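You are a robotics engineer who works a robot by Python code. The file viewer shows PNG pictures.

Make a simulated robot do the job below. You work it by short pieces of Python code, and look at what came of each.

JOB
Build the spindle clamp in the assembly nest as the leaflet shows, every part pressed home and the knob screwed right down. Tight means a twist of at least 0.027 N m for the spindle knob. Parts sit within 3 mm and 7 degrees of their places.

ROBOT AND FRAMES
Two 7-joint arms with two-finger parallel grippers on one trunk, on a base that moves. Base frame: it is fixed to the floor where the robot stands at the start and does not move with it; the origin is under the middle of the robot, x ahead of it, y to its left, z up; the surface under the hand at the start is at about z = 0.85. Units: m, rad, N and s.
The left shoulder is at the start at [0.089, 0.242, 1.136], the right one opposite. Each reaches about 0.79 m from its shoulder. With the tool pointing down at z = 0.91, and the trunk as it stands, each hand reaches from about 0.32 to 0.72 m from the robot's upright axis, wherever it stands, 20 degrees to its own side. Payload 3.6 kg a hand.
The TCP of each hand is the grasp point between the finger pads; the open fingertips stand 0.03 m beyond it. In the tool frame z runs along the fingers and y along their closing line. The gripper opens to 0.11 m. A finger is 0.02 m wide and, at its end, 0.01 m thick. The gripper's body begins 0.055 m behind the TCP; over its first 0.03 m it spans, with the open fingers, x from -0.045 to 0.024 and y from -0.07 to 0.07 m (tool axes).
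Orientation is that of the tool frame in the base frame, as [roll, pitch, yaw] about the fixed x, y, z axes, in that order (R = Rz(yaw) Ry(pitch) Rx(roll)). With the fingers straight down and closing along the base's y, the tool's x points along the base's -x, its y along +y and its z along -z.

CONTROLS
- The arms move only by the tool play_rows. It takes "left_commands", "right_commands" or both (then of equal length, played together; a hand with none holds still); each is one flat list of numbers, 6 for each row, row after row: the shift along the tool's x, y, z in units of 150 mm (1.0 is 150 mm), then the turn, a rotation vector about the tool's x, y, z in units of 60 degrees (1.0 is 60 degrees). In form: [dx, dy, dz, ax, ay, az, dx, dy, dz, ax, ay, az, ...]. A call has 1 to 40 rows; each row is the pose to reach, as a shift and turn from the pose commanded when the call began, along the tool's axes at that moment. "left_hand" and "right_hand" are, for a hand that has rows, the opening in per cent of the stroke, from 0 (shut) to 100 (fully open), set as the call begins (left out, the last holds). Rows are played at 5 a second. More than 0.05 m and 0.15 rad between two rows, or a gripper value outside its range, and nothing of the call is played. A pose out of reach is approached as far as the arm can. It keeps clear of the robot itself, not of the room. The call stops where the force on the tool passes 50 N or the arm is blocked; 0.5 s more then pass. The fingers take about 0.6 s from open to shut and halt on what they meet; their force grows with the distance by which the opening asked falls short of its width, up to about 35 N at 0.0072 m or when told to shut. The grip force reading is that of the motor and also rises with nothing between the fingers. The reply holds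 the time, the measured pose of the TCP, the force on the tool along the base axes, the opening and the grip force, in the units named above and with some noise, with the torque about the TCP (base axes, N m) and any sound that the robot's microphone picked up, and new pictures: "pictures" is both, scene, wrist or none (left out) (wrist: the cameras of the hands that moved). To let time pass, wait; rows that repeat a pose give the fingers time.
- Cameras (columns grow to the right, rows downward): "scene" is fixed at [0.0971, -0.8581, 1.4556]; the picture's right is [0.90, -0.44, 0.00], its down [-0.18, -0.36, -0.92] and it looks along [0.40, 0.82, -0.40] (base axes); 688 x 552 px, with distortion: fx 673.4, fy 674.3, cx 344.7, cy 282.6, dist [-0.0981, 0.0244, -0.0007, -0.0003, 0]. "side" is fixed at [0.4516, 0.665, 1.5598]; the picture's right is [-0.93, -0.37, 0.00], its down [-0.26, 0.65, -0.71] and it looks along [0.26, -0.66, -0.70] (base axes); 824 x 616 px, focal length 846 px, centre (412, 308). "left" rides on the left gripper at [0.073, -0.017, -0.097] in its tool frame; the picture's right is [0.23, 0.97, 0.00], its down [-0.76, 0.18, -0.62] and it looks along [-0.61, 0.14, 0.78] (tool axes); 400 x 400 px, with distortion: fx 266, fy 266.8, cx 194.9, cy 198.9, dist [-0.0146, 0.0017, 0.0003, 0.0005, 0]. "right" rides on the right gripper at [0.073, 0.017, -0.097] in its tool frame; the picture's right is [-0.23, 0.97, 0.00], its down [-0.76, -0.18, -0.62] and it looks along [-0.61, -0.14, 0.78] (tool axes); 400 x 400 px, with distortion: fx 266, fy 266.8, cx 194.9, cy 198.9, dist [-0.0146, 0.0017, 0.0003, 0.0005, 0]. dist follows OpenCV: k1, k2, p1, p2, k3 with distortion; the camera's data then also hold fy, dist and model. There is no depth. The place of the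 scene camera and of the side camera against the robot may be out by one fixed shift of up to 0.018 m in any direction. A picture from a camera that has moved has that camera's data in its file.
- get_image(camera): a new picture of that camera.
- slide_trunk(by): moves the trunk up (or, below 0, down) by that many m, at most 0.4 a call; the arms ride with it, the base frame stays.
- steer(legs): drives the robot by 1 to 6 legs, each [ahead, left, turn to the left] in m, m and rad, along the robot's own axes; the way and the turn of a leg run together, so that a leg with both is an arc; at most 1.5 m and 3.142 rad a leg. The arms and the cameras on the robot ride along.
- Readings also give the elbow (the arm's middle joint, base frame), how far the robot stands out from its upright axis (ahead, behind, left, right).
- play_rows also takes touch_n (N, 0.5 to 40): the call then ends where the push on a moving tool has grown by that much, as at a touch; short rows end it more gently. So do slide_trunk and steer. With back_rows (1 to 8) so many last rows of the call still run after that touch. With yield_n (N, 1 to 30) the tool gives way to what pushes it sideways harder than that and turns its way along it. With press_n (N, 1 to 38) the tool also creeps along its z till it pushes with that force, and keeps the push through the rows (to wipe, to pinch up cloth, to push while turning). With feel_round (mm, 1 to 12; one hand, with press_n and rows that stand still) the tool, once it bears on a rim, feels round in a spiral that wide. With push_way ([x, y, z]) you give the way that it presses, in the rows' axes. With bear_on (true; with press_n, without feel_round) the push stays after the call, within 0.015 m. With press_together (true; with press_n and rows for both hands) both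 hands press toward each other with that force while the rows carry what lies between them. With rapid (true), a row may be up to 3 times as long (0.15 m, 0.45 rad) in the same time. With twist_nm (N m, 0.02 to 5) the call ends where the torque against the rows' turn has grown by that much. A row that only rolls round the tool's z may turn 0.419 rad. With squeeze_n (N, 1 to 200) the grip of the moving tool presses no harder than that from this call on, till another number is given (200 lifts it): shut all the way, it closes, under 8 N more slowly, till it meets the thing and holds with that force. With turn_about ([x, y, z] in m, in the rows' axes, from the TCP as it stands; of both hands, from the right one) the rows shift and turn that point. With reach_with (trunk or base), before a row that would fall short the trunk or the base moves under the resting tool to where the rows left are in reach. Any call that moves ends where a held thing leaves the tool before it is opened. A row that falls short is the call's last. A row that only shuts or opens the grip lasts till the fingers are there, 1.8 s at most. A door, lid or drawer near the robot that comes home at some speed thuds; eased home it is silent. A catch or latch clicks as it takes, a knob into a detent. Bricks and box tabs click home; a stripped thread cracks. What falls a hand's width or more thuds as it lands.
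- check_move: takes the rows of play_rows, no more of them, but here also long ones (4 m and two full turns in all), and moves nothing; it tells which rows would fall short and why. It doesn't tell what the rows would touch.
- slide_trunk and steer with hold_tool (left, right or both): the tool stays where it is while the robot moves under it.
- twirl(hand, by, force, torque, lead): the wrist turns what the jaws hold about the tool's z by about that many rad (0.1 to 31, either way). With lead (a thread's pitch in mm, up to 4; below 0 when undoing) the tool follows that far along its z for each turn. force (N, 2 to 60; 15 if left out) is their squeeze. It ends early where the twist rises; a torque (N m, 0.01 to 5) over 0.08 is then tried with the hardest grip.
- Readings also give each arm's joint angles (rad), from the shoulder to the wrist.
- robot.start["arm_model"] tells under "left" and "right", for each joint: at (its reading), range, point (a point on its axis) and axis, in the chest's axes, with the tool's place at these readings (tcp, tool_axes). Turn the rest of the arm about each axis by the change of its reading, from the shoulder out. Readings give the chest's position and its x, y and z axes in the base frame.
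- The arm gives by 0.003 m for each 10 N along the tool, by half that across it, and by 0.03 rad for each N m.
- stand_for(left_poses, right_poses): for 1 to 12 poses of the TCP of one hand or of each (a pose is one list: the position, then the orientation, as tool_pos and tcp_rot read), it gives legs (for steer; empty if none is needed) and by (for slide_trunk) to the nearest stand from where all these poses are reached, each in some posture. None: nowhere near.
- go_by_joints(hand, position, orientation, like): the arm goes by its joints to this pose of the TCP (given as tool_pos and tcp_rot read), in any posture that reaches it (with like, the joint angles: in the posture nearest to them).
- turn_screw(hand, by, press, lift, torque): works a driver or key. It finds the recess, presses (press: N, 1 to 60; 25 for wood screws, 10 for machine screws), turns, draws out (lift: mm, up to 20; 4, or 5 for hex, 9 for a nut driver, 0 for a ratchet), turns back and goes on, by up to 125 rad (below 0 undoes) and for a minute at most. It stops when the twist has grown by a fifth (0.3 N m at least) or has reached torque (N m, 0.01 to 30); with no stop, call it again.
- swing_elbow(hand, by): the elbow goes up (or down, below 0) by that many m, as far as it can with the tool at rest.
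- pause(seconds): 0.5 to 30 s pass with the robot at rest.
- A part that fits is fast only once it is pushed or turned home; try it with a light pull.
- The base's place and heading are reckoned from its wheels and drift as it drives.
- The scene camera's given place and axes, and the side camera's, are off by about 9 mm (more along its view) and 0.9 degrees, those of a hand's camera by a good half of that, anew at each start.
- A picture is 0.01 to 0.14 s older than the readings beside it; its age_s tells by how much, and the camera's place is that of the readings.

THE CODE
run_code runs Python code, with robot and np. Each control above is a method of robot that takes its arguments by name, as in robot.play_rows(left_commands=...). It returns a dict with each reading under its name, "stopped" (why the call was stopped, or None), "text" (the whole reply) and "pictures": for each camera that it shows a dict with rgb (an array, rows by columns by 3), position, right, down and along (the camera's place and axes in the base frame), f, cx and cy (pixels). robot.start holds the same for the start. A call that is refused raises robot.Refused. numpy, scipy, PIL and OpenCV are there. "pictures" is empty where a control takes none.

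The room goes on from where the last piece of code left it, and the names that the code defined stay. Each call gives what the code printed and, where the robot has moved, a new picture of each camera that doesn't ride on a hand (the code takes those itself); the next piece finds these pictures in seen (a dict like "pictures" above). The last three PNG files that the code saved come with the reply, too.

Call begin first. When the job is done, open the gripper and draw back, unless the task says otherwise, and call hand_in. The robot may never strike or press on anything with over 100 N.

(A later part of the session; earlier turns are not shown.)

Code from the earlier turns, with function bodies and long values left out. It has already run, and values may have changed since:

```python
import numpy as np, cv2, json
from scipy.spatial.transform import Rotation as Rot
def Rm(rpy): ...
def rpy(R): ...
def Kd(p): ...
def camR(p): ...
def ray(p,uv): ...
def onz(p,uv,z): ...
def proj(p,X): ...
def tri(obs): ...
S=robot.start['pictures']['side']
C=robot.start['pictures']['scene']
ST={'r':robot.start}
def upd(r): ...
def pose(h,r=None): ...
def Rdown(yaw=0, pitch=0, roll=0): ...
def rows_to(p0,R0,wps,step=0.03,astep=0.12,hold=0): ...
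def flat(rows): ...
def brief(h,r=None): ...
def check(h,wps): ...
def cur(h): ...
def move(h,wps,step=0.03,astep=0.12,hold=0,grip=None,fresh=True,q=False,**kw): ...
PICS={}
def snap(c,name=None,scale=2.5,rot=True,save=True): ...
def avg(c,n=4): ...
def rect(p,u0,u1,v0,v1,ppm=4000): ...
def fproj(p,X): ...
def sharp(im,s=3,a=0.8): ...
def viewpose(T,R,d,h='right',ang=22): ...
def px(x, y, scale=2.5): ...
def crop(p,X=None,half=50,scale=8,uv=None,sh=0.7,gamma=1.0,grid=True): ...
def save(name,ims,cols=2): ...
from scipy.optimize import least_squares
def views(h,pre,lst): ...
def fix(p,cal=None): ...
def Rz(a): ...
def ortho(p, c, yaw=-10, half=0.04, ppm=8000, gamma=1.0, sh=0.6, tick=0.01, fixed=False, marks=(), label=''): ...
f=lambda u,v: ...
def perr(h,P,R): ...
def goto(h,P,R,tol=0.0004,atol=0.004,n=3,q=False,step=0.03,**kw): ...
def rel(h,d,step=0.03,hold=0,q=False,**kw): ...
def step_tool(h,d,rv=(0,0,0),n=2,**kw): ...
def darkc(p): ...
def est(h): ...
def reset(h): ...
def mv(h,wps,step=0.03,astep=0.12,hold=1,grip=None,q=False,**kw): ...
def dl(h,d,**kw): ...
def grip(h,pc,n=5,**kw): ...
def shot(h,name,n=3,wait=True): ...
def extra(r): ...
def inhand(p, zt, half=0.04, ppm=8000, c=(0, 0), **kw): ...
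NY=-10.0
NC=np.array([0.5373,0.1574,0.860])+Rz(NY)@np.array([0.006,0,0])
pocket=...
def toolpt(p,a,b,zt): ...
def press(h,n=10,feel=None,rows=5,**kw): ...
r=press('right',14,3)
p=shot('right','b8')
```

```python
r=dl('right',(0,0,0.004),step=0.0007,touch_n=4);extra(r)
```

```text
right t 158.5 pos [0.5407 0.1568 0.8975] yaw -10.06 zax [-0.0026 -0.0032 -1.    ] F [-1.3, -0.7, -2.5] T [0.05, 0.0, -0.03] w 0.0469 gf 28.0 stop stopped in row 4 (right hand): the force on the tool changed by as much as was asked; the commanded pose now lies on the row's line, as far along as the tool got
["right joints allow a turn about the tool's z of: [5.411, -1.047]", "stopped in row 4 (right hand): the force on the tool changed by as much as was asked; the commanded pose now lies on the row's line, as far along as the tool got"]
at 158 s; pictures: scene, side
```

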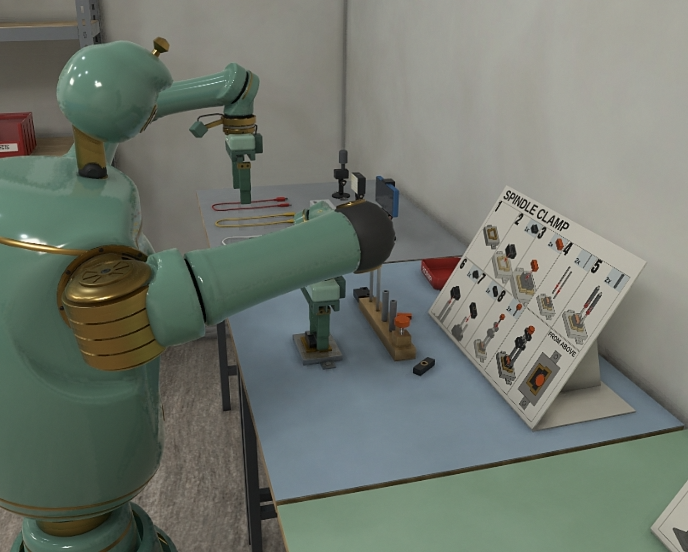

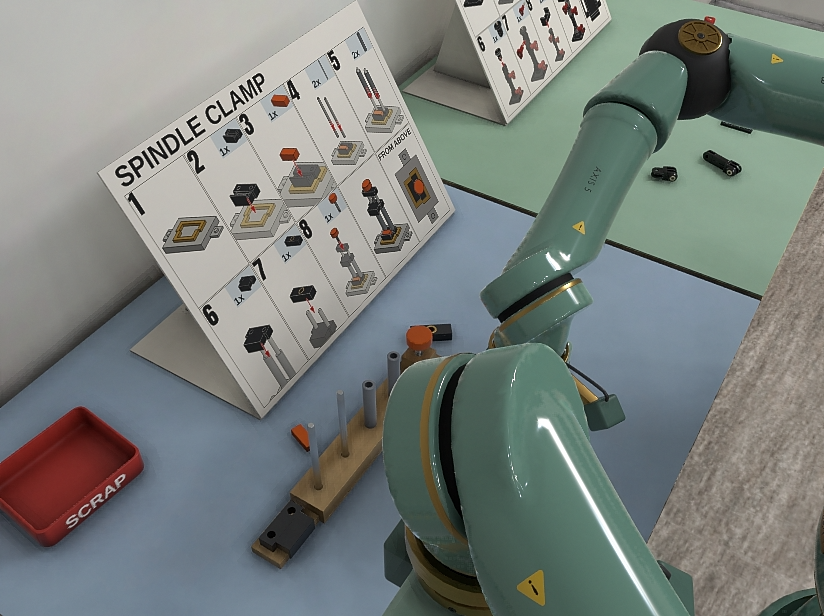

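```python
dl('right',(0,0,-0.0008))
grip('right',65)
dl('right',(0,0,0.025),step=0.01)
p=shot('right','c0')
mv('right',((0.56,0.157,0.925),Rdown(-10,-18)))
p1=shot('right','c1')
mv('right',((0.54,0.157,0.93),Rdown(-100,0)))
p2=shot('right','c2')
mv('right',[((0.53,0.12,1.03),Rdown(-60,0)),((0.50,-0.17,1.05),Rdown(-30,0))])
save('o',[ortho(q,NC+[0,0,0.014],yaw=NY,half=0.035,ppm=7500,gamma=0.6) for q in (p,p1,p2)],3)
```

```text
right t 158.9 pos [0.5407 0.1568 0.8975] yaw -10.06 zax [-0.0026 -0.0032 -1.    ] F [-2.3, -2.3, 1.0] T [0.03, 0.0, -0.02] w 0.0469 gf 27.6 stop None
right t 160.3 pos [0.5412 0.1571 0.897 ] yaw -10.06 zax [-0.0026 -0.0032 -1.    ] F [0.5, -0.9, 0.5] T [-0.01, 0.02, 0.0] w 0.0719 gf 0.1 stop None
right t 161.5 pos [0.5429 0.1574 0.9211] yaw -10.06 zax [-0.0026 -0.0032 -1.    ] F [0.1, 0.0, -0.4] T [0.0, -0.01, -0.02] w 0.0719 gf 0.0 stop None
right t 162.9 pos [0.5619 0.1584 0.9247] yaw -9.99 zax [-0.3024  0.0584 -0.9514] F [-0.1, -0.1, -1.4] T [0.01, -0.01, 0.02] w 0.0719 gf 0.2 stop None
right t 166.8 pos [0.5408 0.157  0.9301] yaw -99.96 zax [-0.0012  0.0022 -1.    ] F [0.2, -0.1, 0.5] T [0.02, -0.02, -0.01] w 0.0719 gf 0.0 stop None
right t 171.1 pos [ 0.5002 -0.1708  1.0484] yaw -29.94 zax [-0.0024  0.0078 -1.    ] F [0.2, 0.0, 0.3] T [-0.04, -0.02, -0.01] w 0.0719 gf 0.1 stop None
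at 171 s; pictures: scene, side, o.png
```

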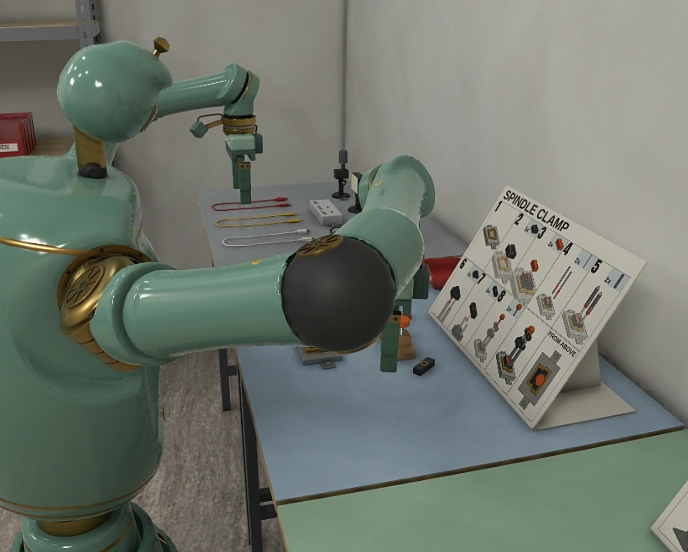

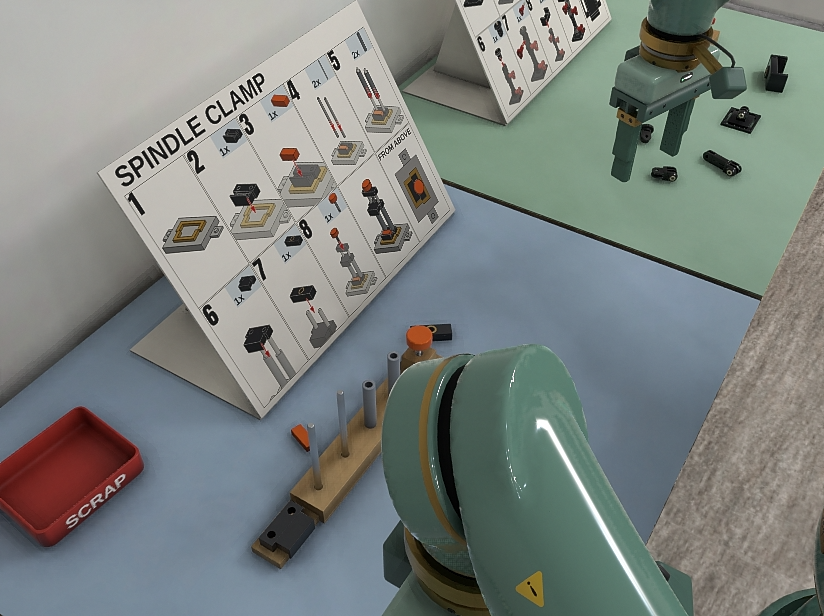

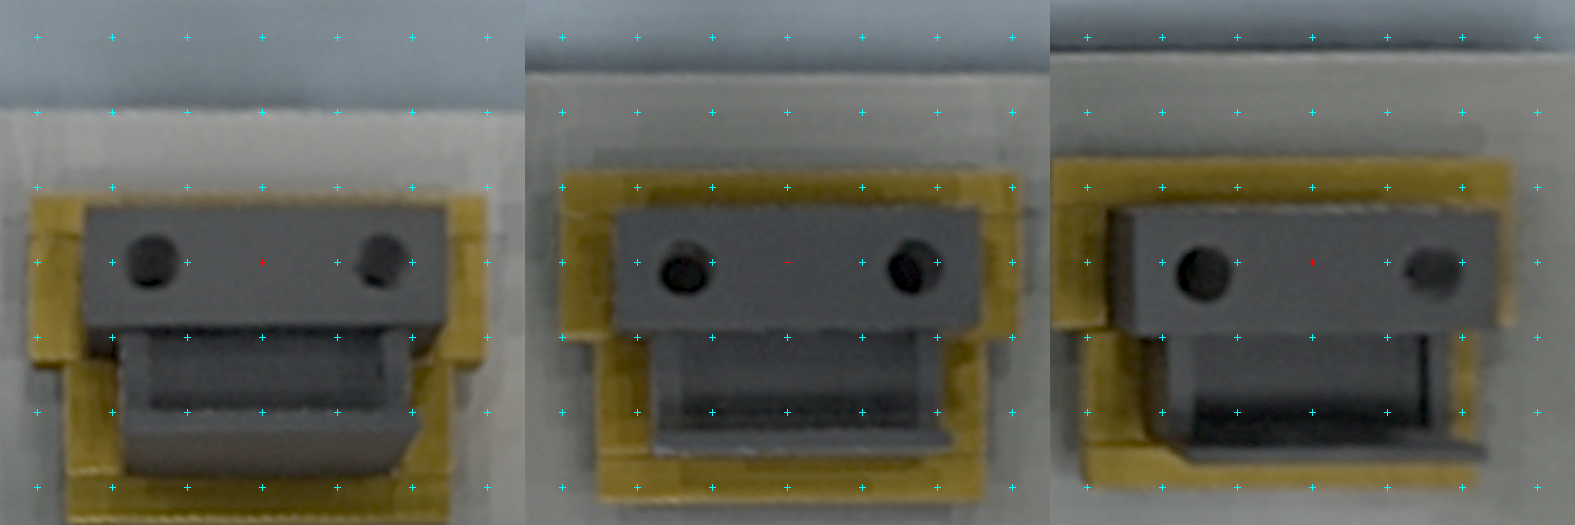

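```python
ims=[]
for k,(P,yaw,pit) in enumerate([((0.70,0.27,1.03),-10,0),((0.74,0.22,1.03),-100,0),((0.72,0.12,1.03),-100,0),((0.69,0.14,1.03),-10,0)]):
    R=Rdown(yaw,pit)
    t=check('left',[(P,R)]);print(t)
    if 'every' not in t: continue
    mv('left',(P,R))
    p=shot('left',f'lr{k}');ims.append(cv2.resize(p['rgb'][:280],(800,560),interpolation=cv2.INTER_CUBIC))
save('lr',ims)
```

```text
every row is in reach
left t 174.4 pos [0.6996 0.2696 1.0306] yaw -10.00 zax [ 0.0005 -0.0027 -1.    ] F [-0.1, 0.2, 0.3] T [0.01, -0.01, 0.0] w 0.1098 gf 0.0 stop None
every row is in reach
left t 178.4 pos [0.7411 0.2217 1.0301] yaw -99.79 zax [-0.0024  0.0014 -1.    ] F [-1.1, 0.1, 0.2] T [0.03, 0.01, 0.03] w 0.1098 gf 0.1 stop None
every row is in reach
left t 180.3 pos [0.7202 0.122  1.0306] yaw -99.79 zax [-0.0042  0.0028 -1.    ] F [-0.8, 0.0, 0.3] T [0.02, 0.05, -0.02] w 0.1098 gf 0.0 stop None
every row is in reach
left t 184.0 pos [0.6908 0.1416 1.0291] yaw -10.18 zax [ 0.0032  0.001  -1.    ] F [0.4, 0.7, -0.1] T [0.01, 0.01, 0.0] w 0.1098 gf 0.1 stop None
at 184 s; pictures: scene, side, lr.png
```

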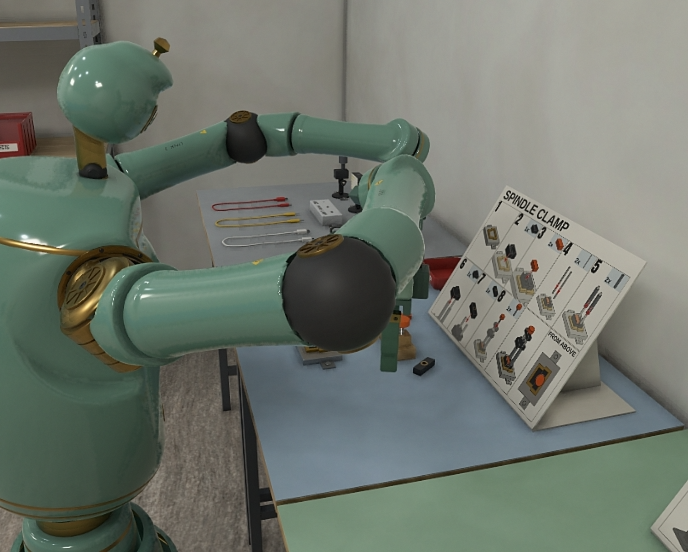

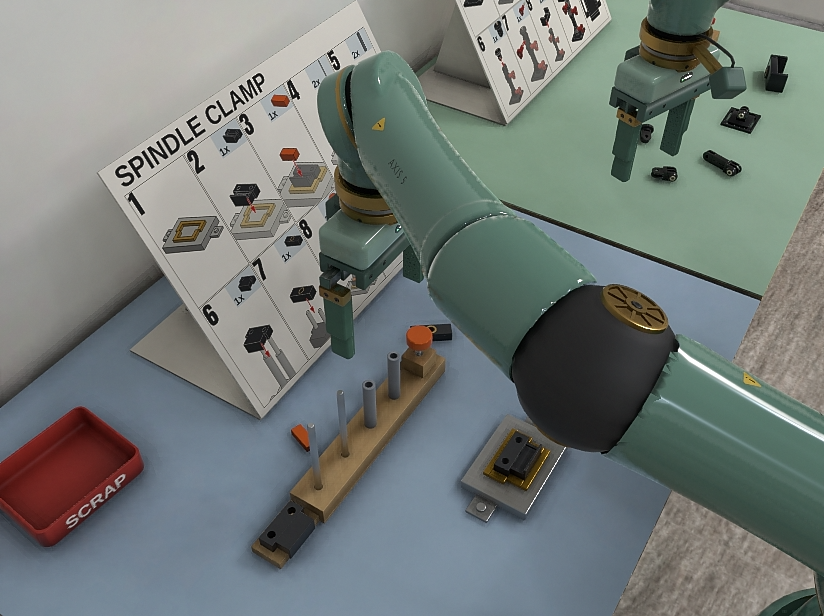

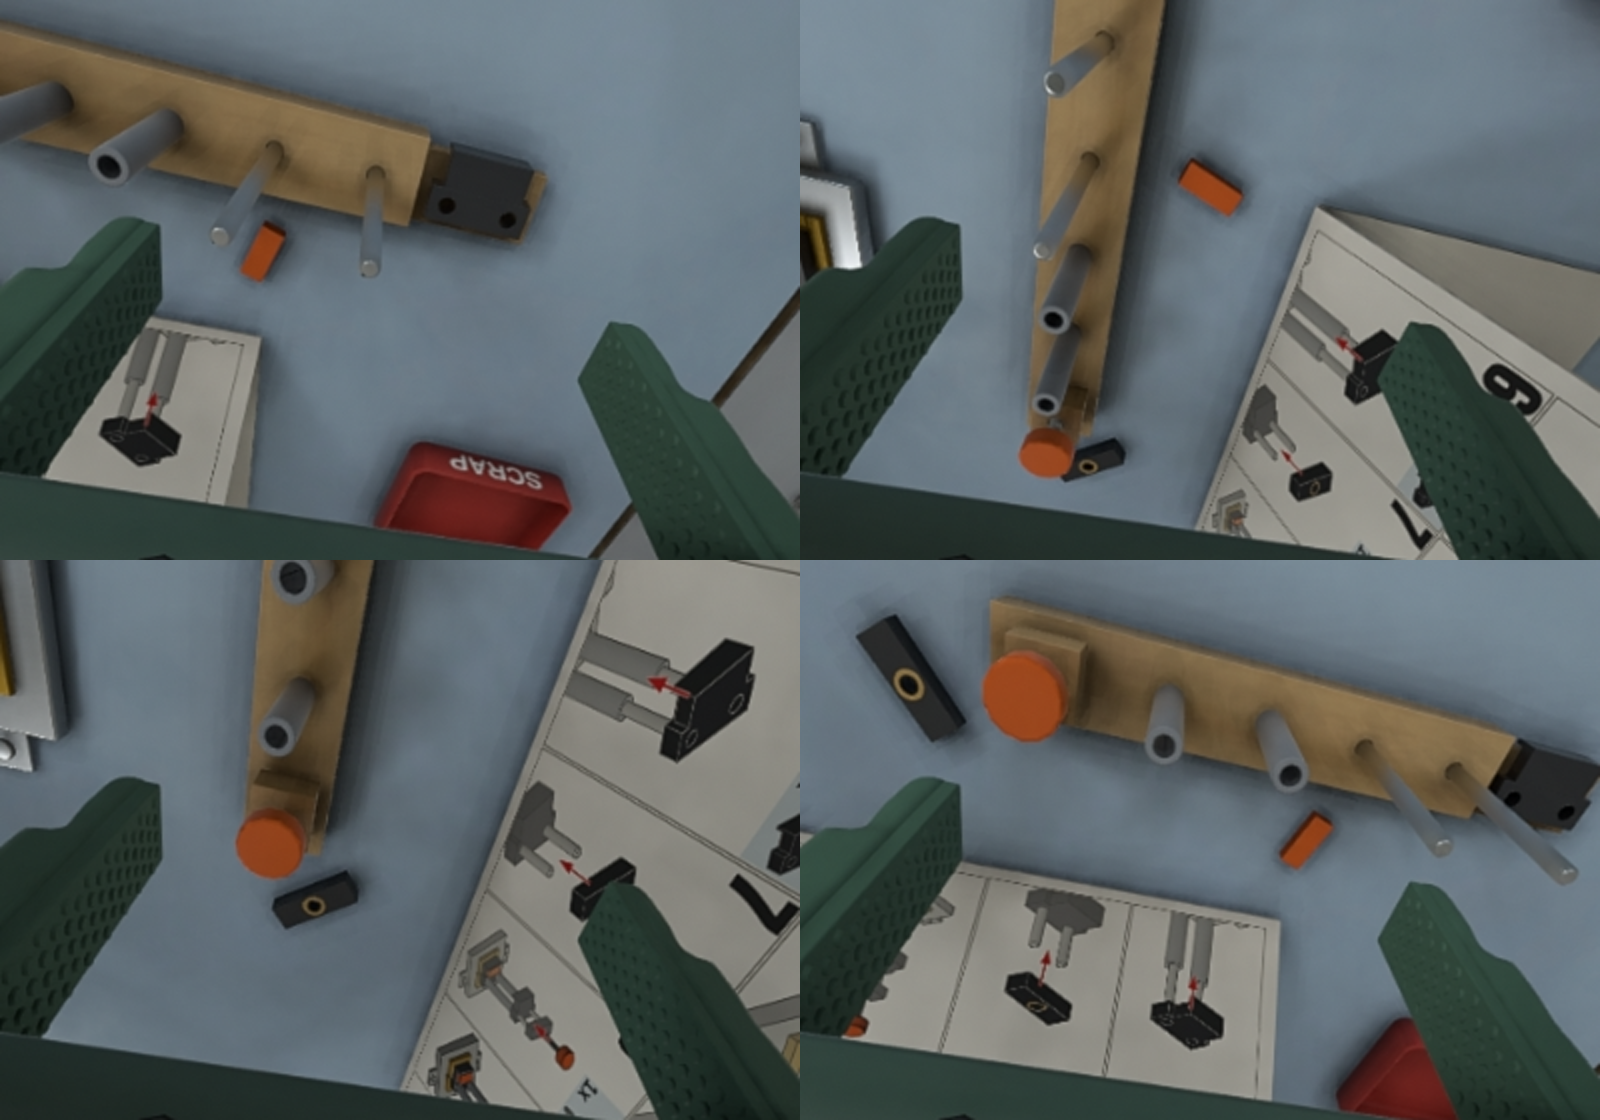

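```python
m2=lambda u,v:((u%800+0.5)/2-0.5,(v%560+0.5)/2-0.5)
PT={}
D={'rod1':{'lr0':(370,268),'lr1':(1054,83),'lr3':(1567,875)},
'rod2':{'lr0':(220,237),'lr1':(1042,250),'lr3':(1442,847)},
'rod1b':{'lr0':(376,175),'lr1':(1104,42),'lr3':(1455,772)},
'rod2b':{'lr0':(274,152),'lr1':(1090,161),'lr3':(1364,749)},
'sl1':{'lr0':(108,166),'lr1':(1053,319),'lr2':(292,579),'lr3':(1290,774)},
'sl2':{'lr1':(1046,404),'lr2':(276,737),'lr3':(1164,745)},
'knob':{'lr1':(1045,456),'lr2':(269,848),'lr3':(1024,700)},
'bridge':{'lr1':(1088,467),'lr2':(314,906),'lr3':(908,684)},
'pad':{'lr0':(263,255),'lr1':(1210,189),'lr3':(1306,843)},
'jawh1':{'lr0':(446,206),'lr3':(1513,799)},'jawh2':{'lr0':(508,220),'lr3':(1566,813)},
'leafBL':{'lr0':(261,336),'lr1':(1317,206),'lr3':(1281,921)}}
for n,d in D.items():
    PT[n],e=tri([(fix(PICS[k]),m2(*uv)) for k,uv in d.items()]);print(n,PT[n],np.abs(e).max())
save('o',[ortho(PICS[k],PT['pad'],yaw=-10,half=0.03,ppm=8000) for k in('lr0','lr1','lr3')],3)
```

```text
rod1 [0.7033 0.2651 0.9696] 0.8
rod2 [0.6955 0.2205 0.9699] 1.2
rod1b [0.7035 0.2651 0.875 ] 1.1
rod2b [0.6958 0.2203 0.8749] 1.3
sl1 [0.6874 0.1764 0.936 ] 2.2
sl2 [0.6798 0.1322 0.9354] 1.0
knob [0.6709 0.0827 0.9205] 0.7
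bridge [0.681  0.0167 0.8639] 0.9
pad [0.7507 0.207  0.8598] 0.8
jawh1 [0.7142 0.2967 0.8773] 0.1
jawh2 [0.7199 0.3267 0.8758] 0.3
leafBL [0.8034 0.2013 0.8576] 1.2
at 184 s; pictures: o.png
```

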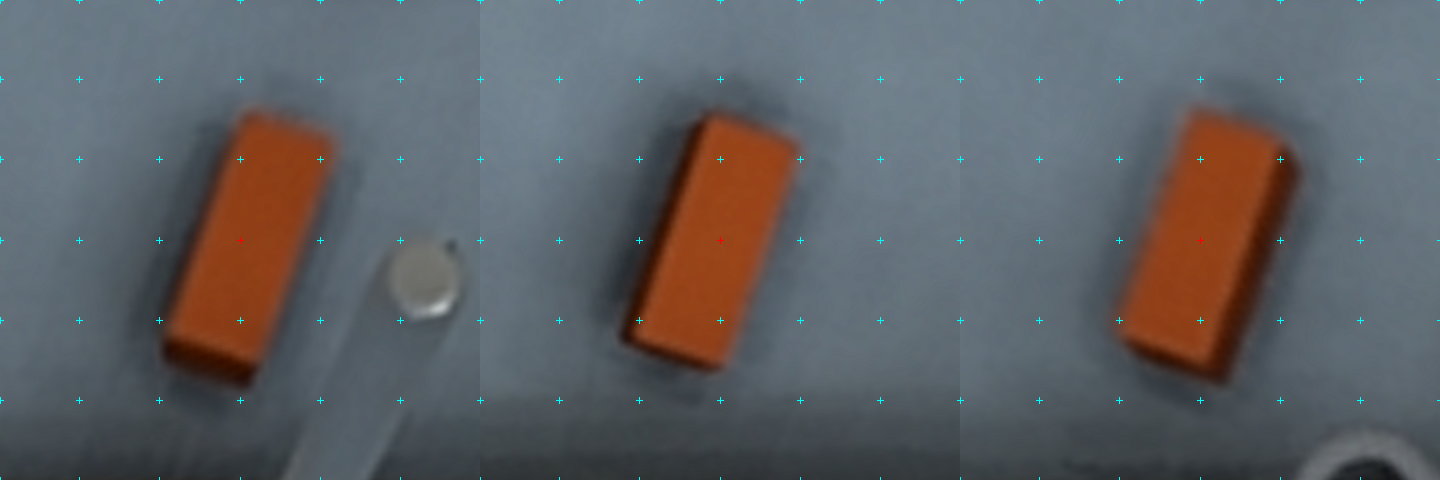

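```python
s0=PICS['side0']
save('o',[crop(s0,uv=(330,460),half=90,scale=5,sh=0.3)[0],crop(s0,uv=(470,420),half=110,scale=4,sh=0.3)[0]])
save('o2',[crop(C,uv=(365,320),half=80,scale=7,sh=0.3)[0]])
```

```text
at 184 s; pictures: o.png, o2.png
```

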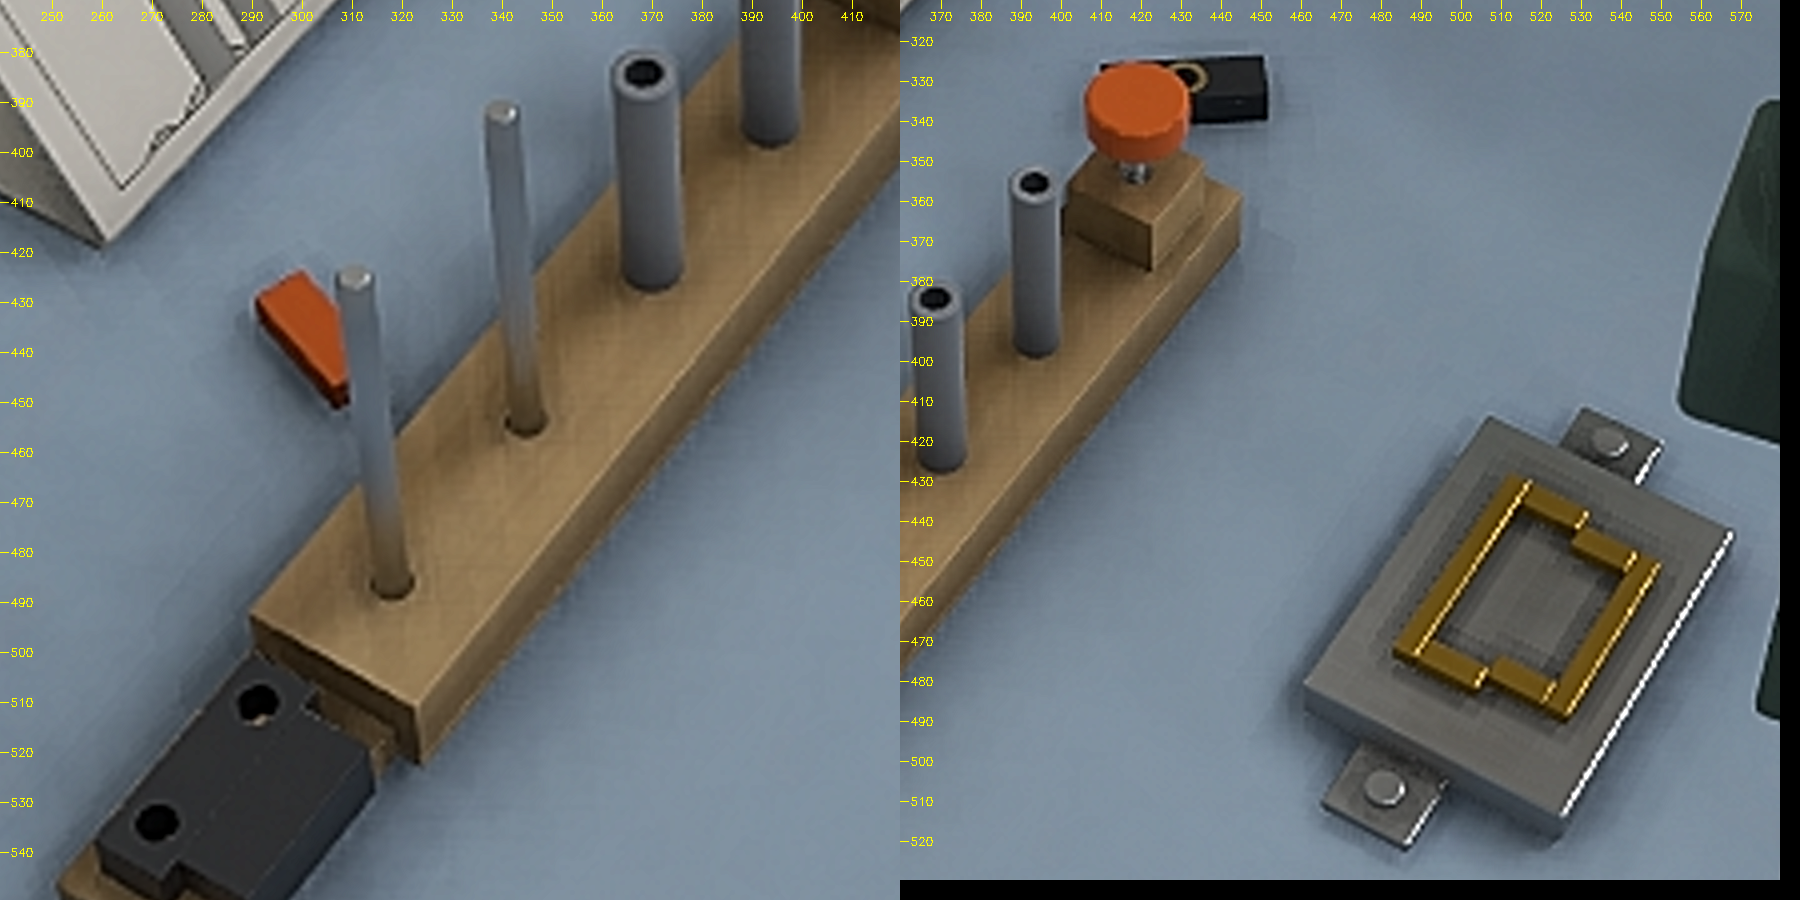

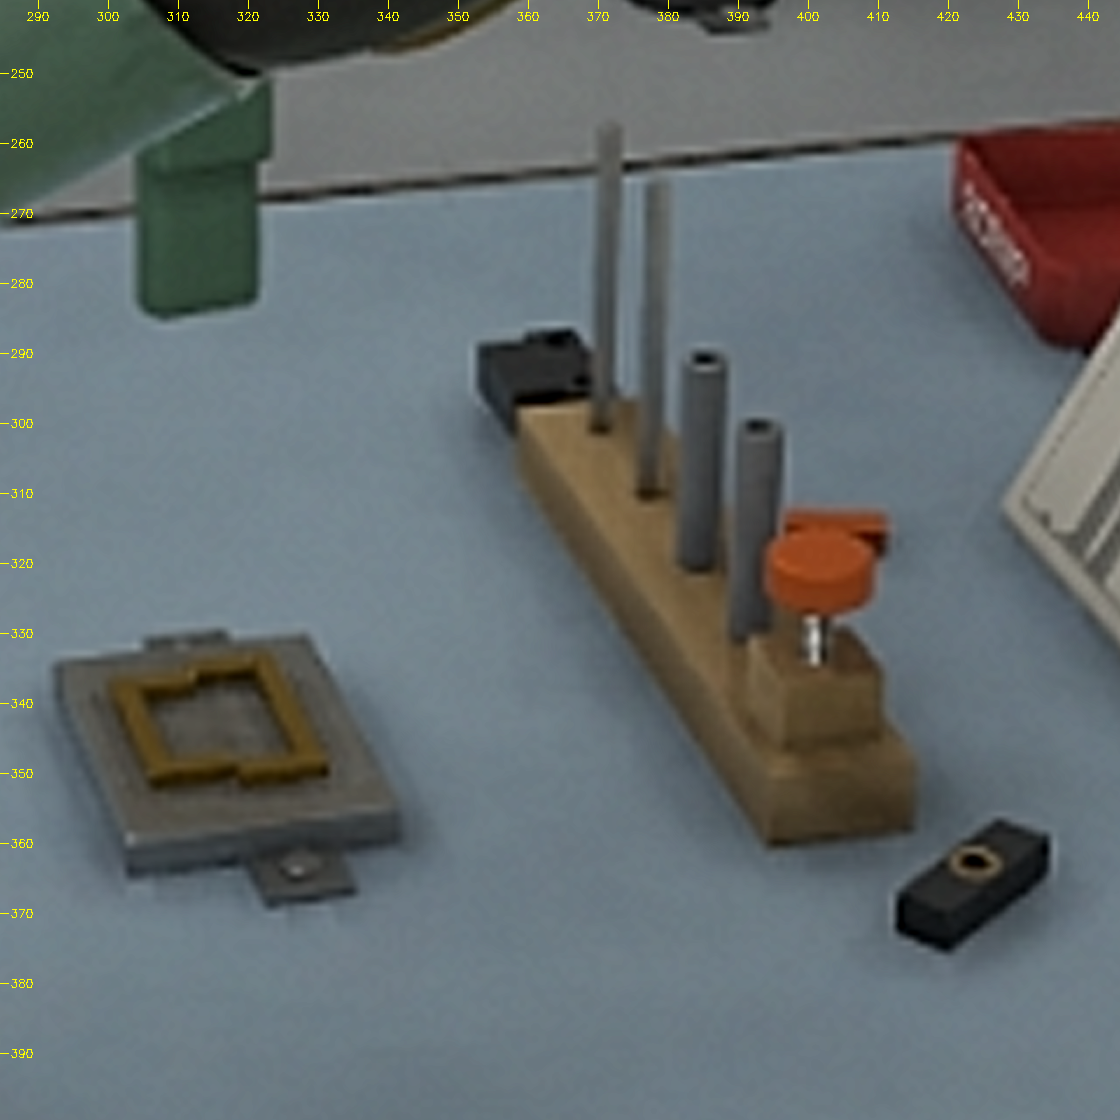

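```python
PC=np.array([0.5373,0.1574,0.8605])
for n,(a,b) in dict(FR=(1,-1),NR=(-1,-1),NL=(-1,1),FL=(1,1)).items(): PT[n]=PC+Rz(NY)@np.array([a*0.036,b*0.05,0])
so=dict(rod1=(310.4,425.2),rod2=(340,392.2),sl1=(368.6,384.2),jawh1=(291,510),jawh2=(271,534),sl2=(393.1,355.4),knob=(418.9,334.9),bridge=(431.4,328.9),FR=(507.1,413.6),NR=(567.9,442.6),NL=(525.4,513.9),FL=(460.6,480.9))
co=dict(rod1=(371.6,257.6),rod2=(378.4,265.3),sl1=(385.3,290.9),sl2=(393,300.4),knob=(401.7,318.9),bridge=(423.9,362.6),NL=(292.3,334.3),FL=(328.4,330.3),FR=(342,355),NR=(302.9,359))
FIXC={}
def adj(p,x):
    q=dict(p);q['position']=np.array(p['position'])+x[:3];Rn_=camR(p).T@Rot.from_rotvec(x[3:]).as_matrix();q['right'],q['down'],q['along']=Rn_.T;return q
for nm,p,o in(('side',S,so),('scene',C,co)):
    X=np.array([PT[n] for n in o]);uv=np.array(list(o.values()))
    s=least_squares(lambda x:np.r_[(fproj(adj(p,x),X)-uv).ravel()/0.6,x[:3]/0.012,x[3:]/0.012],np.zeros(6),x_scale=0.01)
    FIXC[nm]=s.x;print(nm,s.x,np.round((fproj(adj(p,s.x),X)-uv).T,1))
def fx(c,name=None,n=3):
    p=adj(avg(c,n),FIXC[c])
    if name: PICS[name]=p
    return p
PAD=np.array([0.7515,0.2063,0.860])
for pit in(-15,-20):
    R=Rdown(-30.5,pit);tip=np.r_[PAD[:2],0.856];P=tip-R[:,2]*0.03
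    print(pit,P,check('left',[(P+[0,0,0.13],R),(P,R)]))
```

```text
side [-0.     -0.0033  0.0035  0.0074  0.0035  0.0015] [[-0.5 -0.6 -0.4  1.4  0.9 -0.4 -0.2 -0.5 -1.   1.1  0.7 -0.7]
 [ 0.4 -0.6 -0.1 -1.5 -0.1  0.   0.2 -0.4 -0.  -0.1  1.3  0.9]]
scene [ 0.004   0.0081 -0.0052  0.0117  0.0002 -0.0239] [[ 0.   0.3 -0.3 -0.2 -0.2 -0.5 -0.3  0.4  0.5  0.3]
 [-0.1  0.1 -0.5 -0.2  0.2 -0.3 -0.1  0.   0.1  0.7]]
-15 [0.7582 0.2024 0.885 ] left hand would fall short: row 1, 2, 3, 4 (row 1: the arm is stretched; short by 0.006 m and 0.035 rad; the last pose is in reach with the trunk moved by -0.15 m; with reach_with the robot looks for a place from which the rows are in reach)
-20 [0.7603 0.2011 0.8842] left hand would fall short: row 1, 2, 3, 4 (row 1: the arm is stretched; short by 0.013 m and 0.07 rad; the last pose is in reach with the trunk moved by -0.2 m; with reach_with the robot looks for a place from which the rows are in reach)
at 184 s; pictures: scene, side
```

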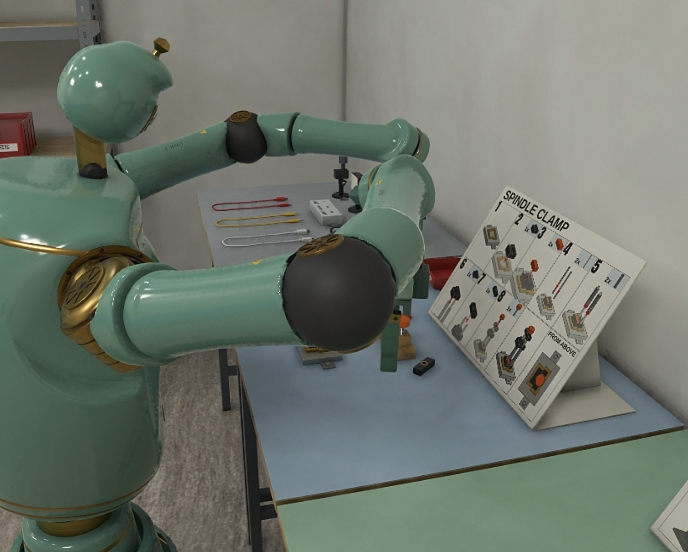

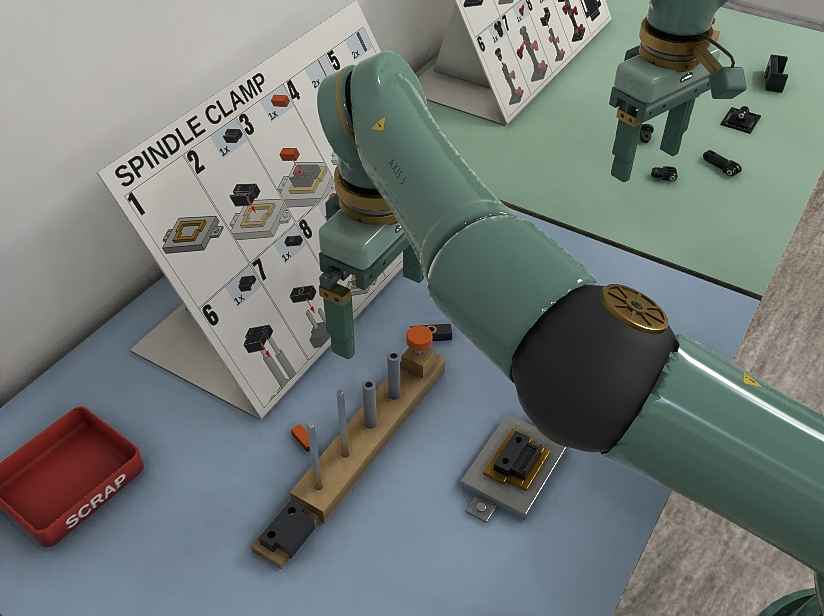

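```python
def plane(p,O,ex,ey,hw,hh,ppm=4000,tick=0.02,gamma=0.8):
    q=fix(p) if 'hand' in p else p
    W=int(2*hw*ppm);H=int(2*hh*ppm)
    a,b=np.meshgrid((np.arange(W)+0.5)/ppm-hw,(np.arange(H)+0.5)/ppm-hh)
    X=np.array(O)+a.reshape(-1,1)*ex+b.reshape(-1,1)*ey
    m=fproj(q,X).reshape(H,W,2).astype(np.float32)
    im=cv2.remap(q['rgb'],m[...,0],m[...,1],cv2.INTER_CUBIC);im=(255*(im/255.)**gamma).astype(np.uint8).copy()
    for i in range(-int(hw/tick),int(hw/tick)+1):
        for j in range(-int(hh/tick),int(hh/tick)+1):
            cv2.drawMarker(im,(int((hw+i*tick)*ppm),int((hh+j*tick)*ppm)),(0,255,255) if (i or j) else (255,0,0),cv2.MARKER_CROSS,7,1)
    return im
# turn the parked right hand side-on to the side camera
vd=np.array([0.50,-0.05,1.15])-np.array(S['position']);vd/=np.linalg.norm(vd)
y=-vd;z=np.array([0,0,-1.])-y*(y@[0,0,-1.]);z/=np.linalg.norm(z);Rs=np.c_[np.cross(y,z),y,z];print(Rs)
mv('left',[((0.66,0.3,1.08),Rdown(-10)),((0.45,0.52,1.05),Rdown(-10))])
P=np.array([0.52,0.05,1.08]);print(check('right',[(P,Rs)]))
```

```text
[[-0.9977 -0.0586 -0.0335]
 [-0.0675  0.8661  0.4953]
 [ 0.      0.4964 -0.8681]]
left t 188.4 pos [0.4492 0.5219 1.0497] yaw -10.40 zax [ 0.0058 -0.0017 -1.    ] F [0.6, -0.2, -0.1] T [0.02, 0.0, 0.01] w 0.1098 gf 0.0 stop None
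every row is in reach
at 188 s; pictures: scene, side
```

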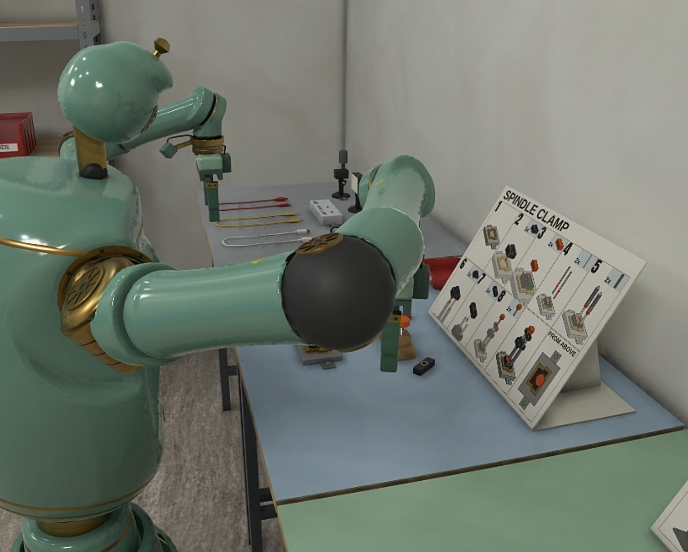

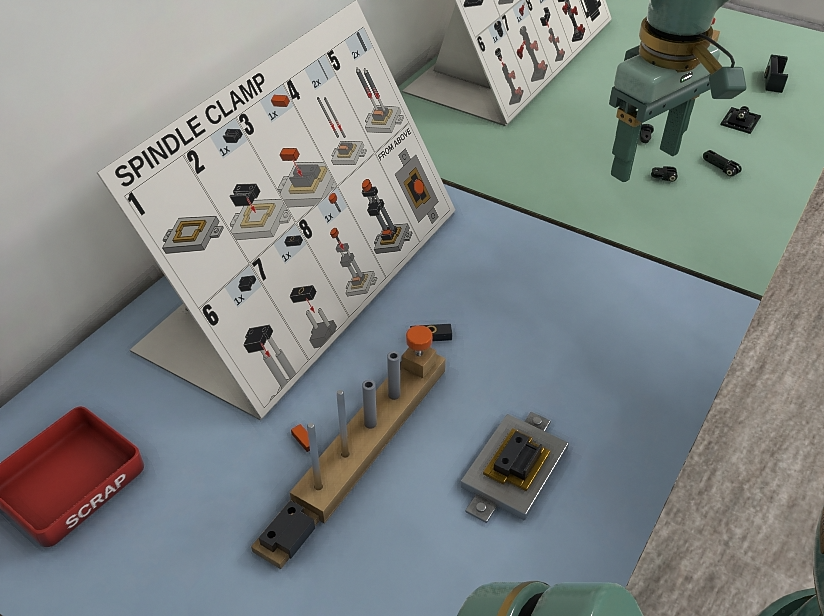

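```python
P=np.array([0.54,0.08,1.05])
vd=P+[0,-0.04,0.05]-np.array(S['position']);vd/=np.linalg.norm(vd)
y=-vd;z=np.array([0,0,-1.])-y*(y@[0,0,-1.]);z/=np.linalg.norm(z);Rs=np.c_[np.cross(y,z),y,z]
print(check('right',[(P,Rs)]))
mv('right',(P,Rs),grip=15);upd(robot.pause(seconds=0.5))
p=fx('side');Pm,Rm_=pose('right')
i1=plane(p,Pm+Rm_@np.array([0.02,0.0,-0.06]),Rm_[:,0],Rm_[:,2],0.1,0.11)
R2=Rs@Rot.from_euler('z',90,degrees=True).as_matrix()
t=check('right',[(P,R2)]);print(t)
ims=[i1]
if 'every' in t:
    mv('right',(P,R2));upd(robot.pause(seconds=0.5))
    p=fx('side');Pm,Rm_=pose('right')
    ims.append(plane(p,Pm+Rm_@np.array([0.0,0.0,-0.06]),-Rm_[:,1],Rm_[:,2],0.1,0.11))
save('o',ims)
```

```text
every row is in reach
right t 190.7 pos [0.5406 0.0781 1.0516] yaw 8.12 zax [-0.079   0.5794 -0.8112] F [0.4, 0.1, -0.9] T [0.01, -0.01, 0.0] w 0.0167 gf 0.0 stop None
every row is in reach
right t 194.3 pos [0.5398 0.0801 1.0486] yaw -81.72 zax [-0.085   0.5813 -0.8092] F [0.8, 0.9, 0.0] T [0.03, -0.01, 0.0] w 0.0167 gf 0.1 stop None
at 195 s; pictures: scene, side, o.png
```

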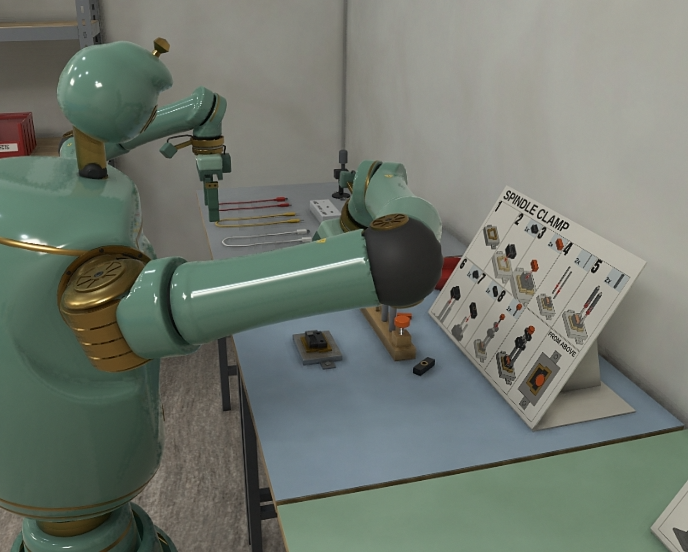

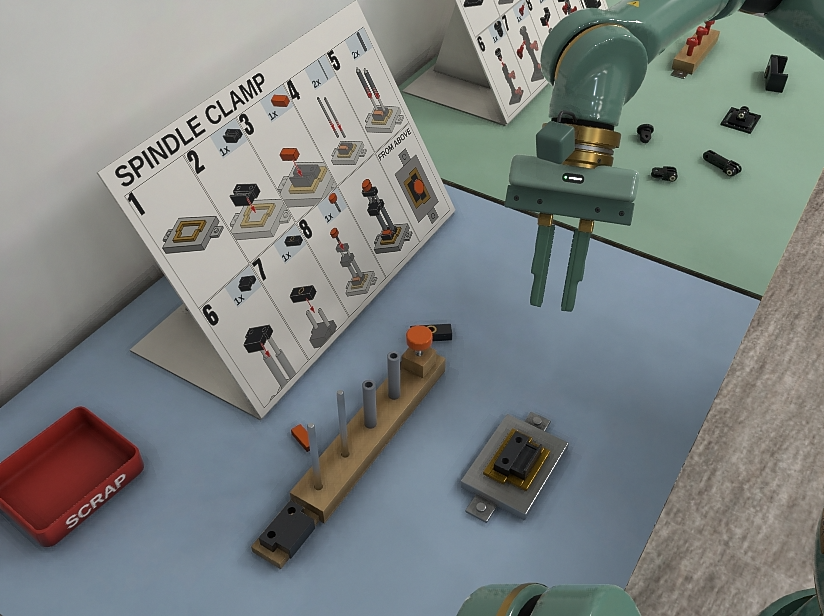

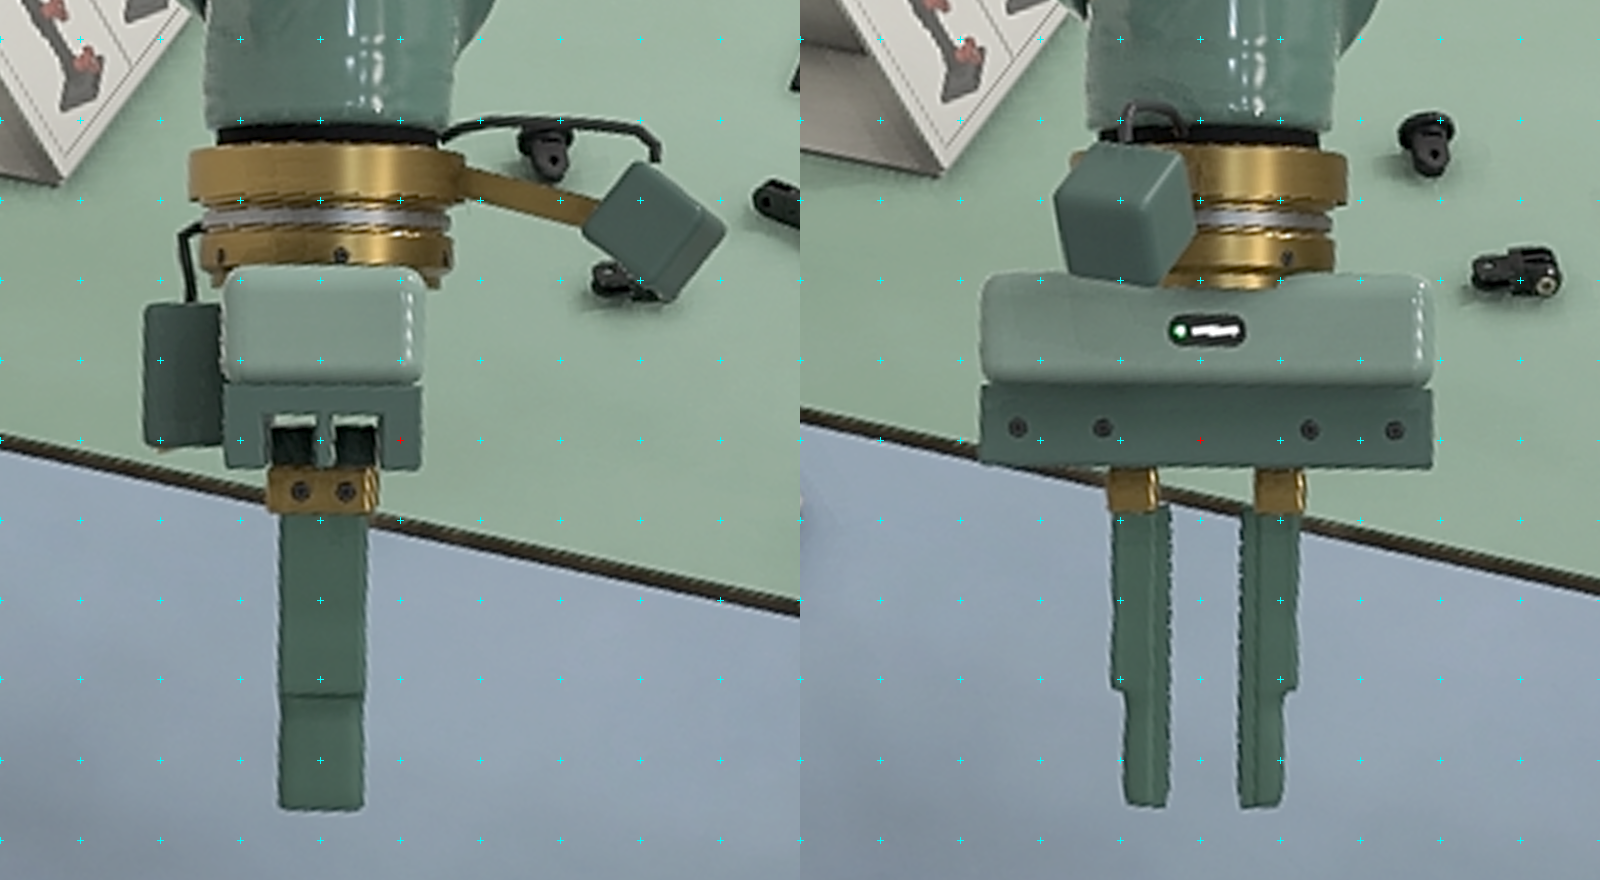

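```python
mv('right',[((0.50,-0.05,1.07),Rdown(-50)),((0.48,-0.2,1.05),Rdown(-30))],grip=60)
Rp=Rdown(-30.5)
print(check('left',[((0.65,0.33,1.06),Rp),((PAD[0],PAD[1],1.03),Rp),((PAD[0],PAD[1],0.884),Rp)]))
mv('left',[((0.65,0.33,1.06),Rp),((PAD[0],PAD[1],1.03),Rp)],grip=30)
mv('left',((PAD[0],PAD[1],0.93),Rp),step=0.01,touch_n=3)
p=shot('left','p0')
save('o',[ortho(p,PAD,yaw=-30.5,half=0.03,ppm=11000),cv2.resize(p['rgb'],(660,660),interpolation=cv2.INTER_CUBIC)])
```

```text
right t 197.9 pos [ 0.4799 -0.1997  1.0495] yaw -30.11 zax [ 0.0004 -0.0032 -1.    ] F [0.4, -0.2, 0.1] T [0.0, 0.0, 0.04] w 0.0657 gf 0.0 stop None
left hand would fall short: row 5 (row 5: the arm is stretched; short by 0.005 m and 0.0 rad; another posture of the arm reaches the last pose; with reach_with the robot looks for a place from which the rows are in reach)
left t 204.0 pos [0.7511 0.2059 1.0294] yaw -30.40 zax [ 0.0046 -0.002  -1.    ] F [0.2, -0.1, -0.1] T [-0.01, 0.0, 0.02] w 0.033 gf 0.1 stop None
left t 208.7 pos [0.7536 0.205  0.9294] yaw -30.52 zax [ 0.0027  0.0026 -1.    ] F [-0.1, 0.0, -0.6] T [-0.02, 0.0, -0.02] w 0.033 gf 0.1 stop None
at 209 s; pictures: scene, side, o.png
```

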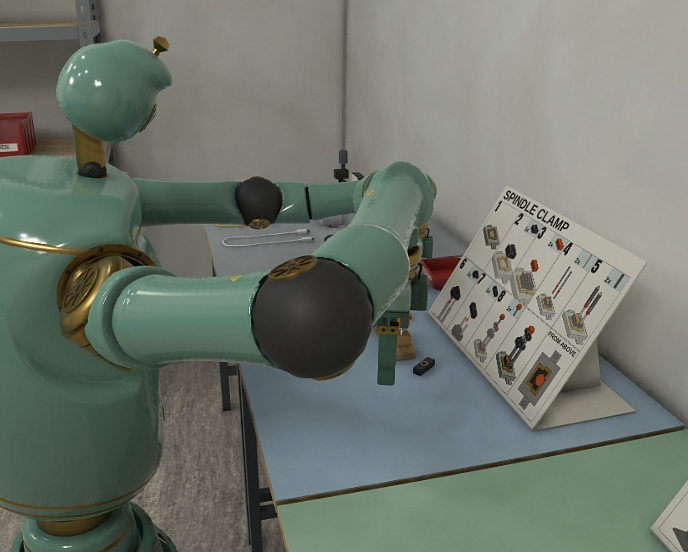

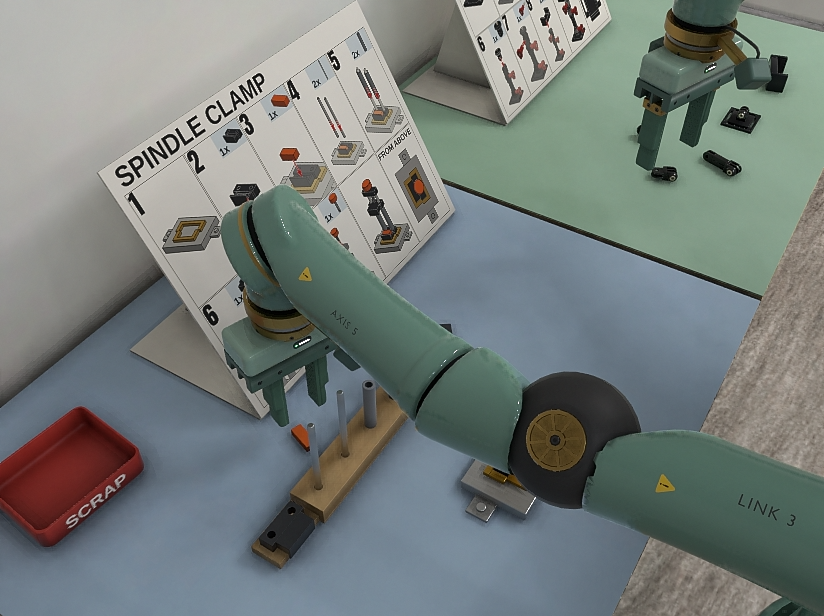

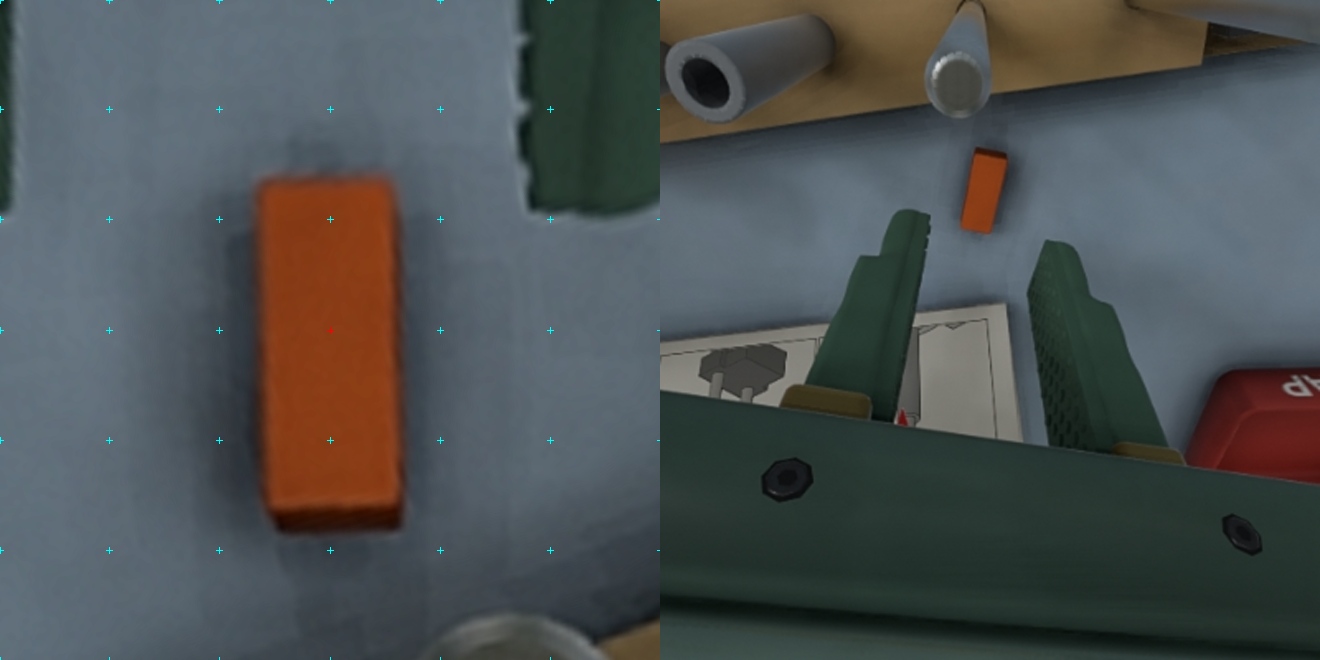

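```python
G=PAD+Rz(-30.5)@np.array([-0.002,0,0])
print(ST['r']['left_elbow'],ST['r']['left_joint angles'])
t=check('left',[((G[0],G[1],0.9),Rp),((G[0],G[1],0.883),Rp)]);print(t)
if 'every' in t:
    mv('left',((G[0],G[1],0.895),Rp),step=0.005,touch_n=2.5)
    p=shot('left','p1')
    save('o',[ortho(p,PAD,yaw=-30.5,half=0.03,ppm=11000),cv2.resize(p['rgb'],(660,660),interpolation=cv2.INTER_CUBIC)])
```

```text
[0.4775, 0.2979, 1.1035] [1.611, -0.08, -0.838, 0.431, 1.541, -2.112, 0.585]
every row is in reach
left t 210.9 pos [0.7497 0.2081 0.8959] yaw -30.52 zax [ 0.0017  0.0009 -1.    ] F [-0.6, 0.3, -0.1] T [0.03, 0.01, 0.0] w 0.033 gf 0.1 stop None
at 211 s; pictures: scene, side, o.png
```

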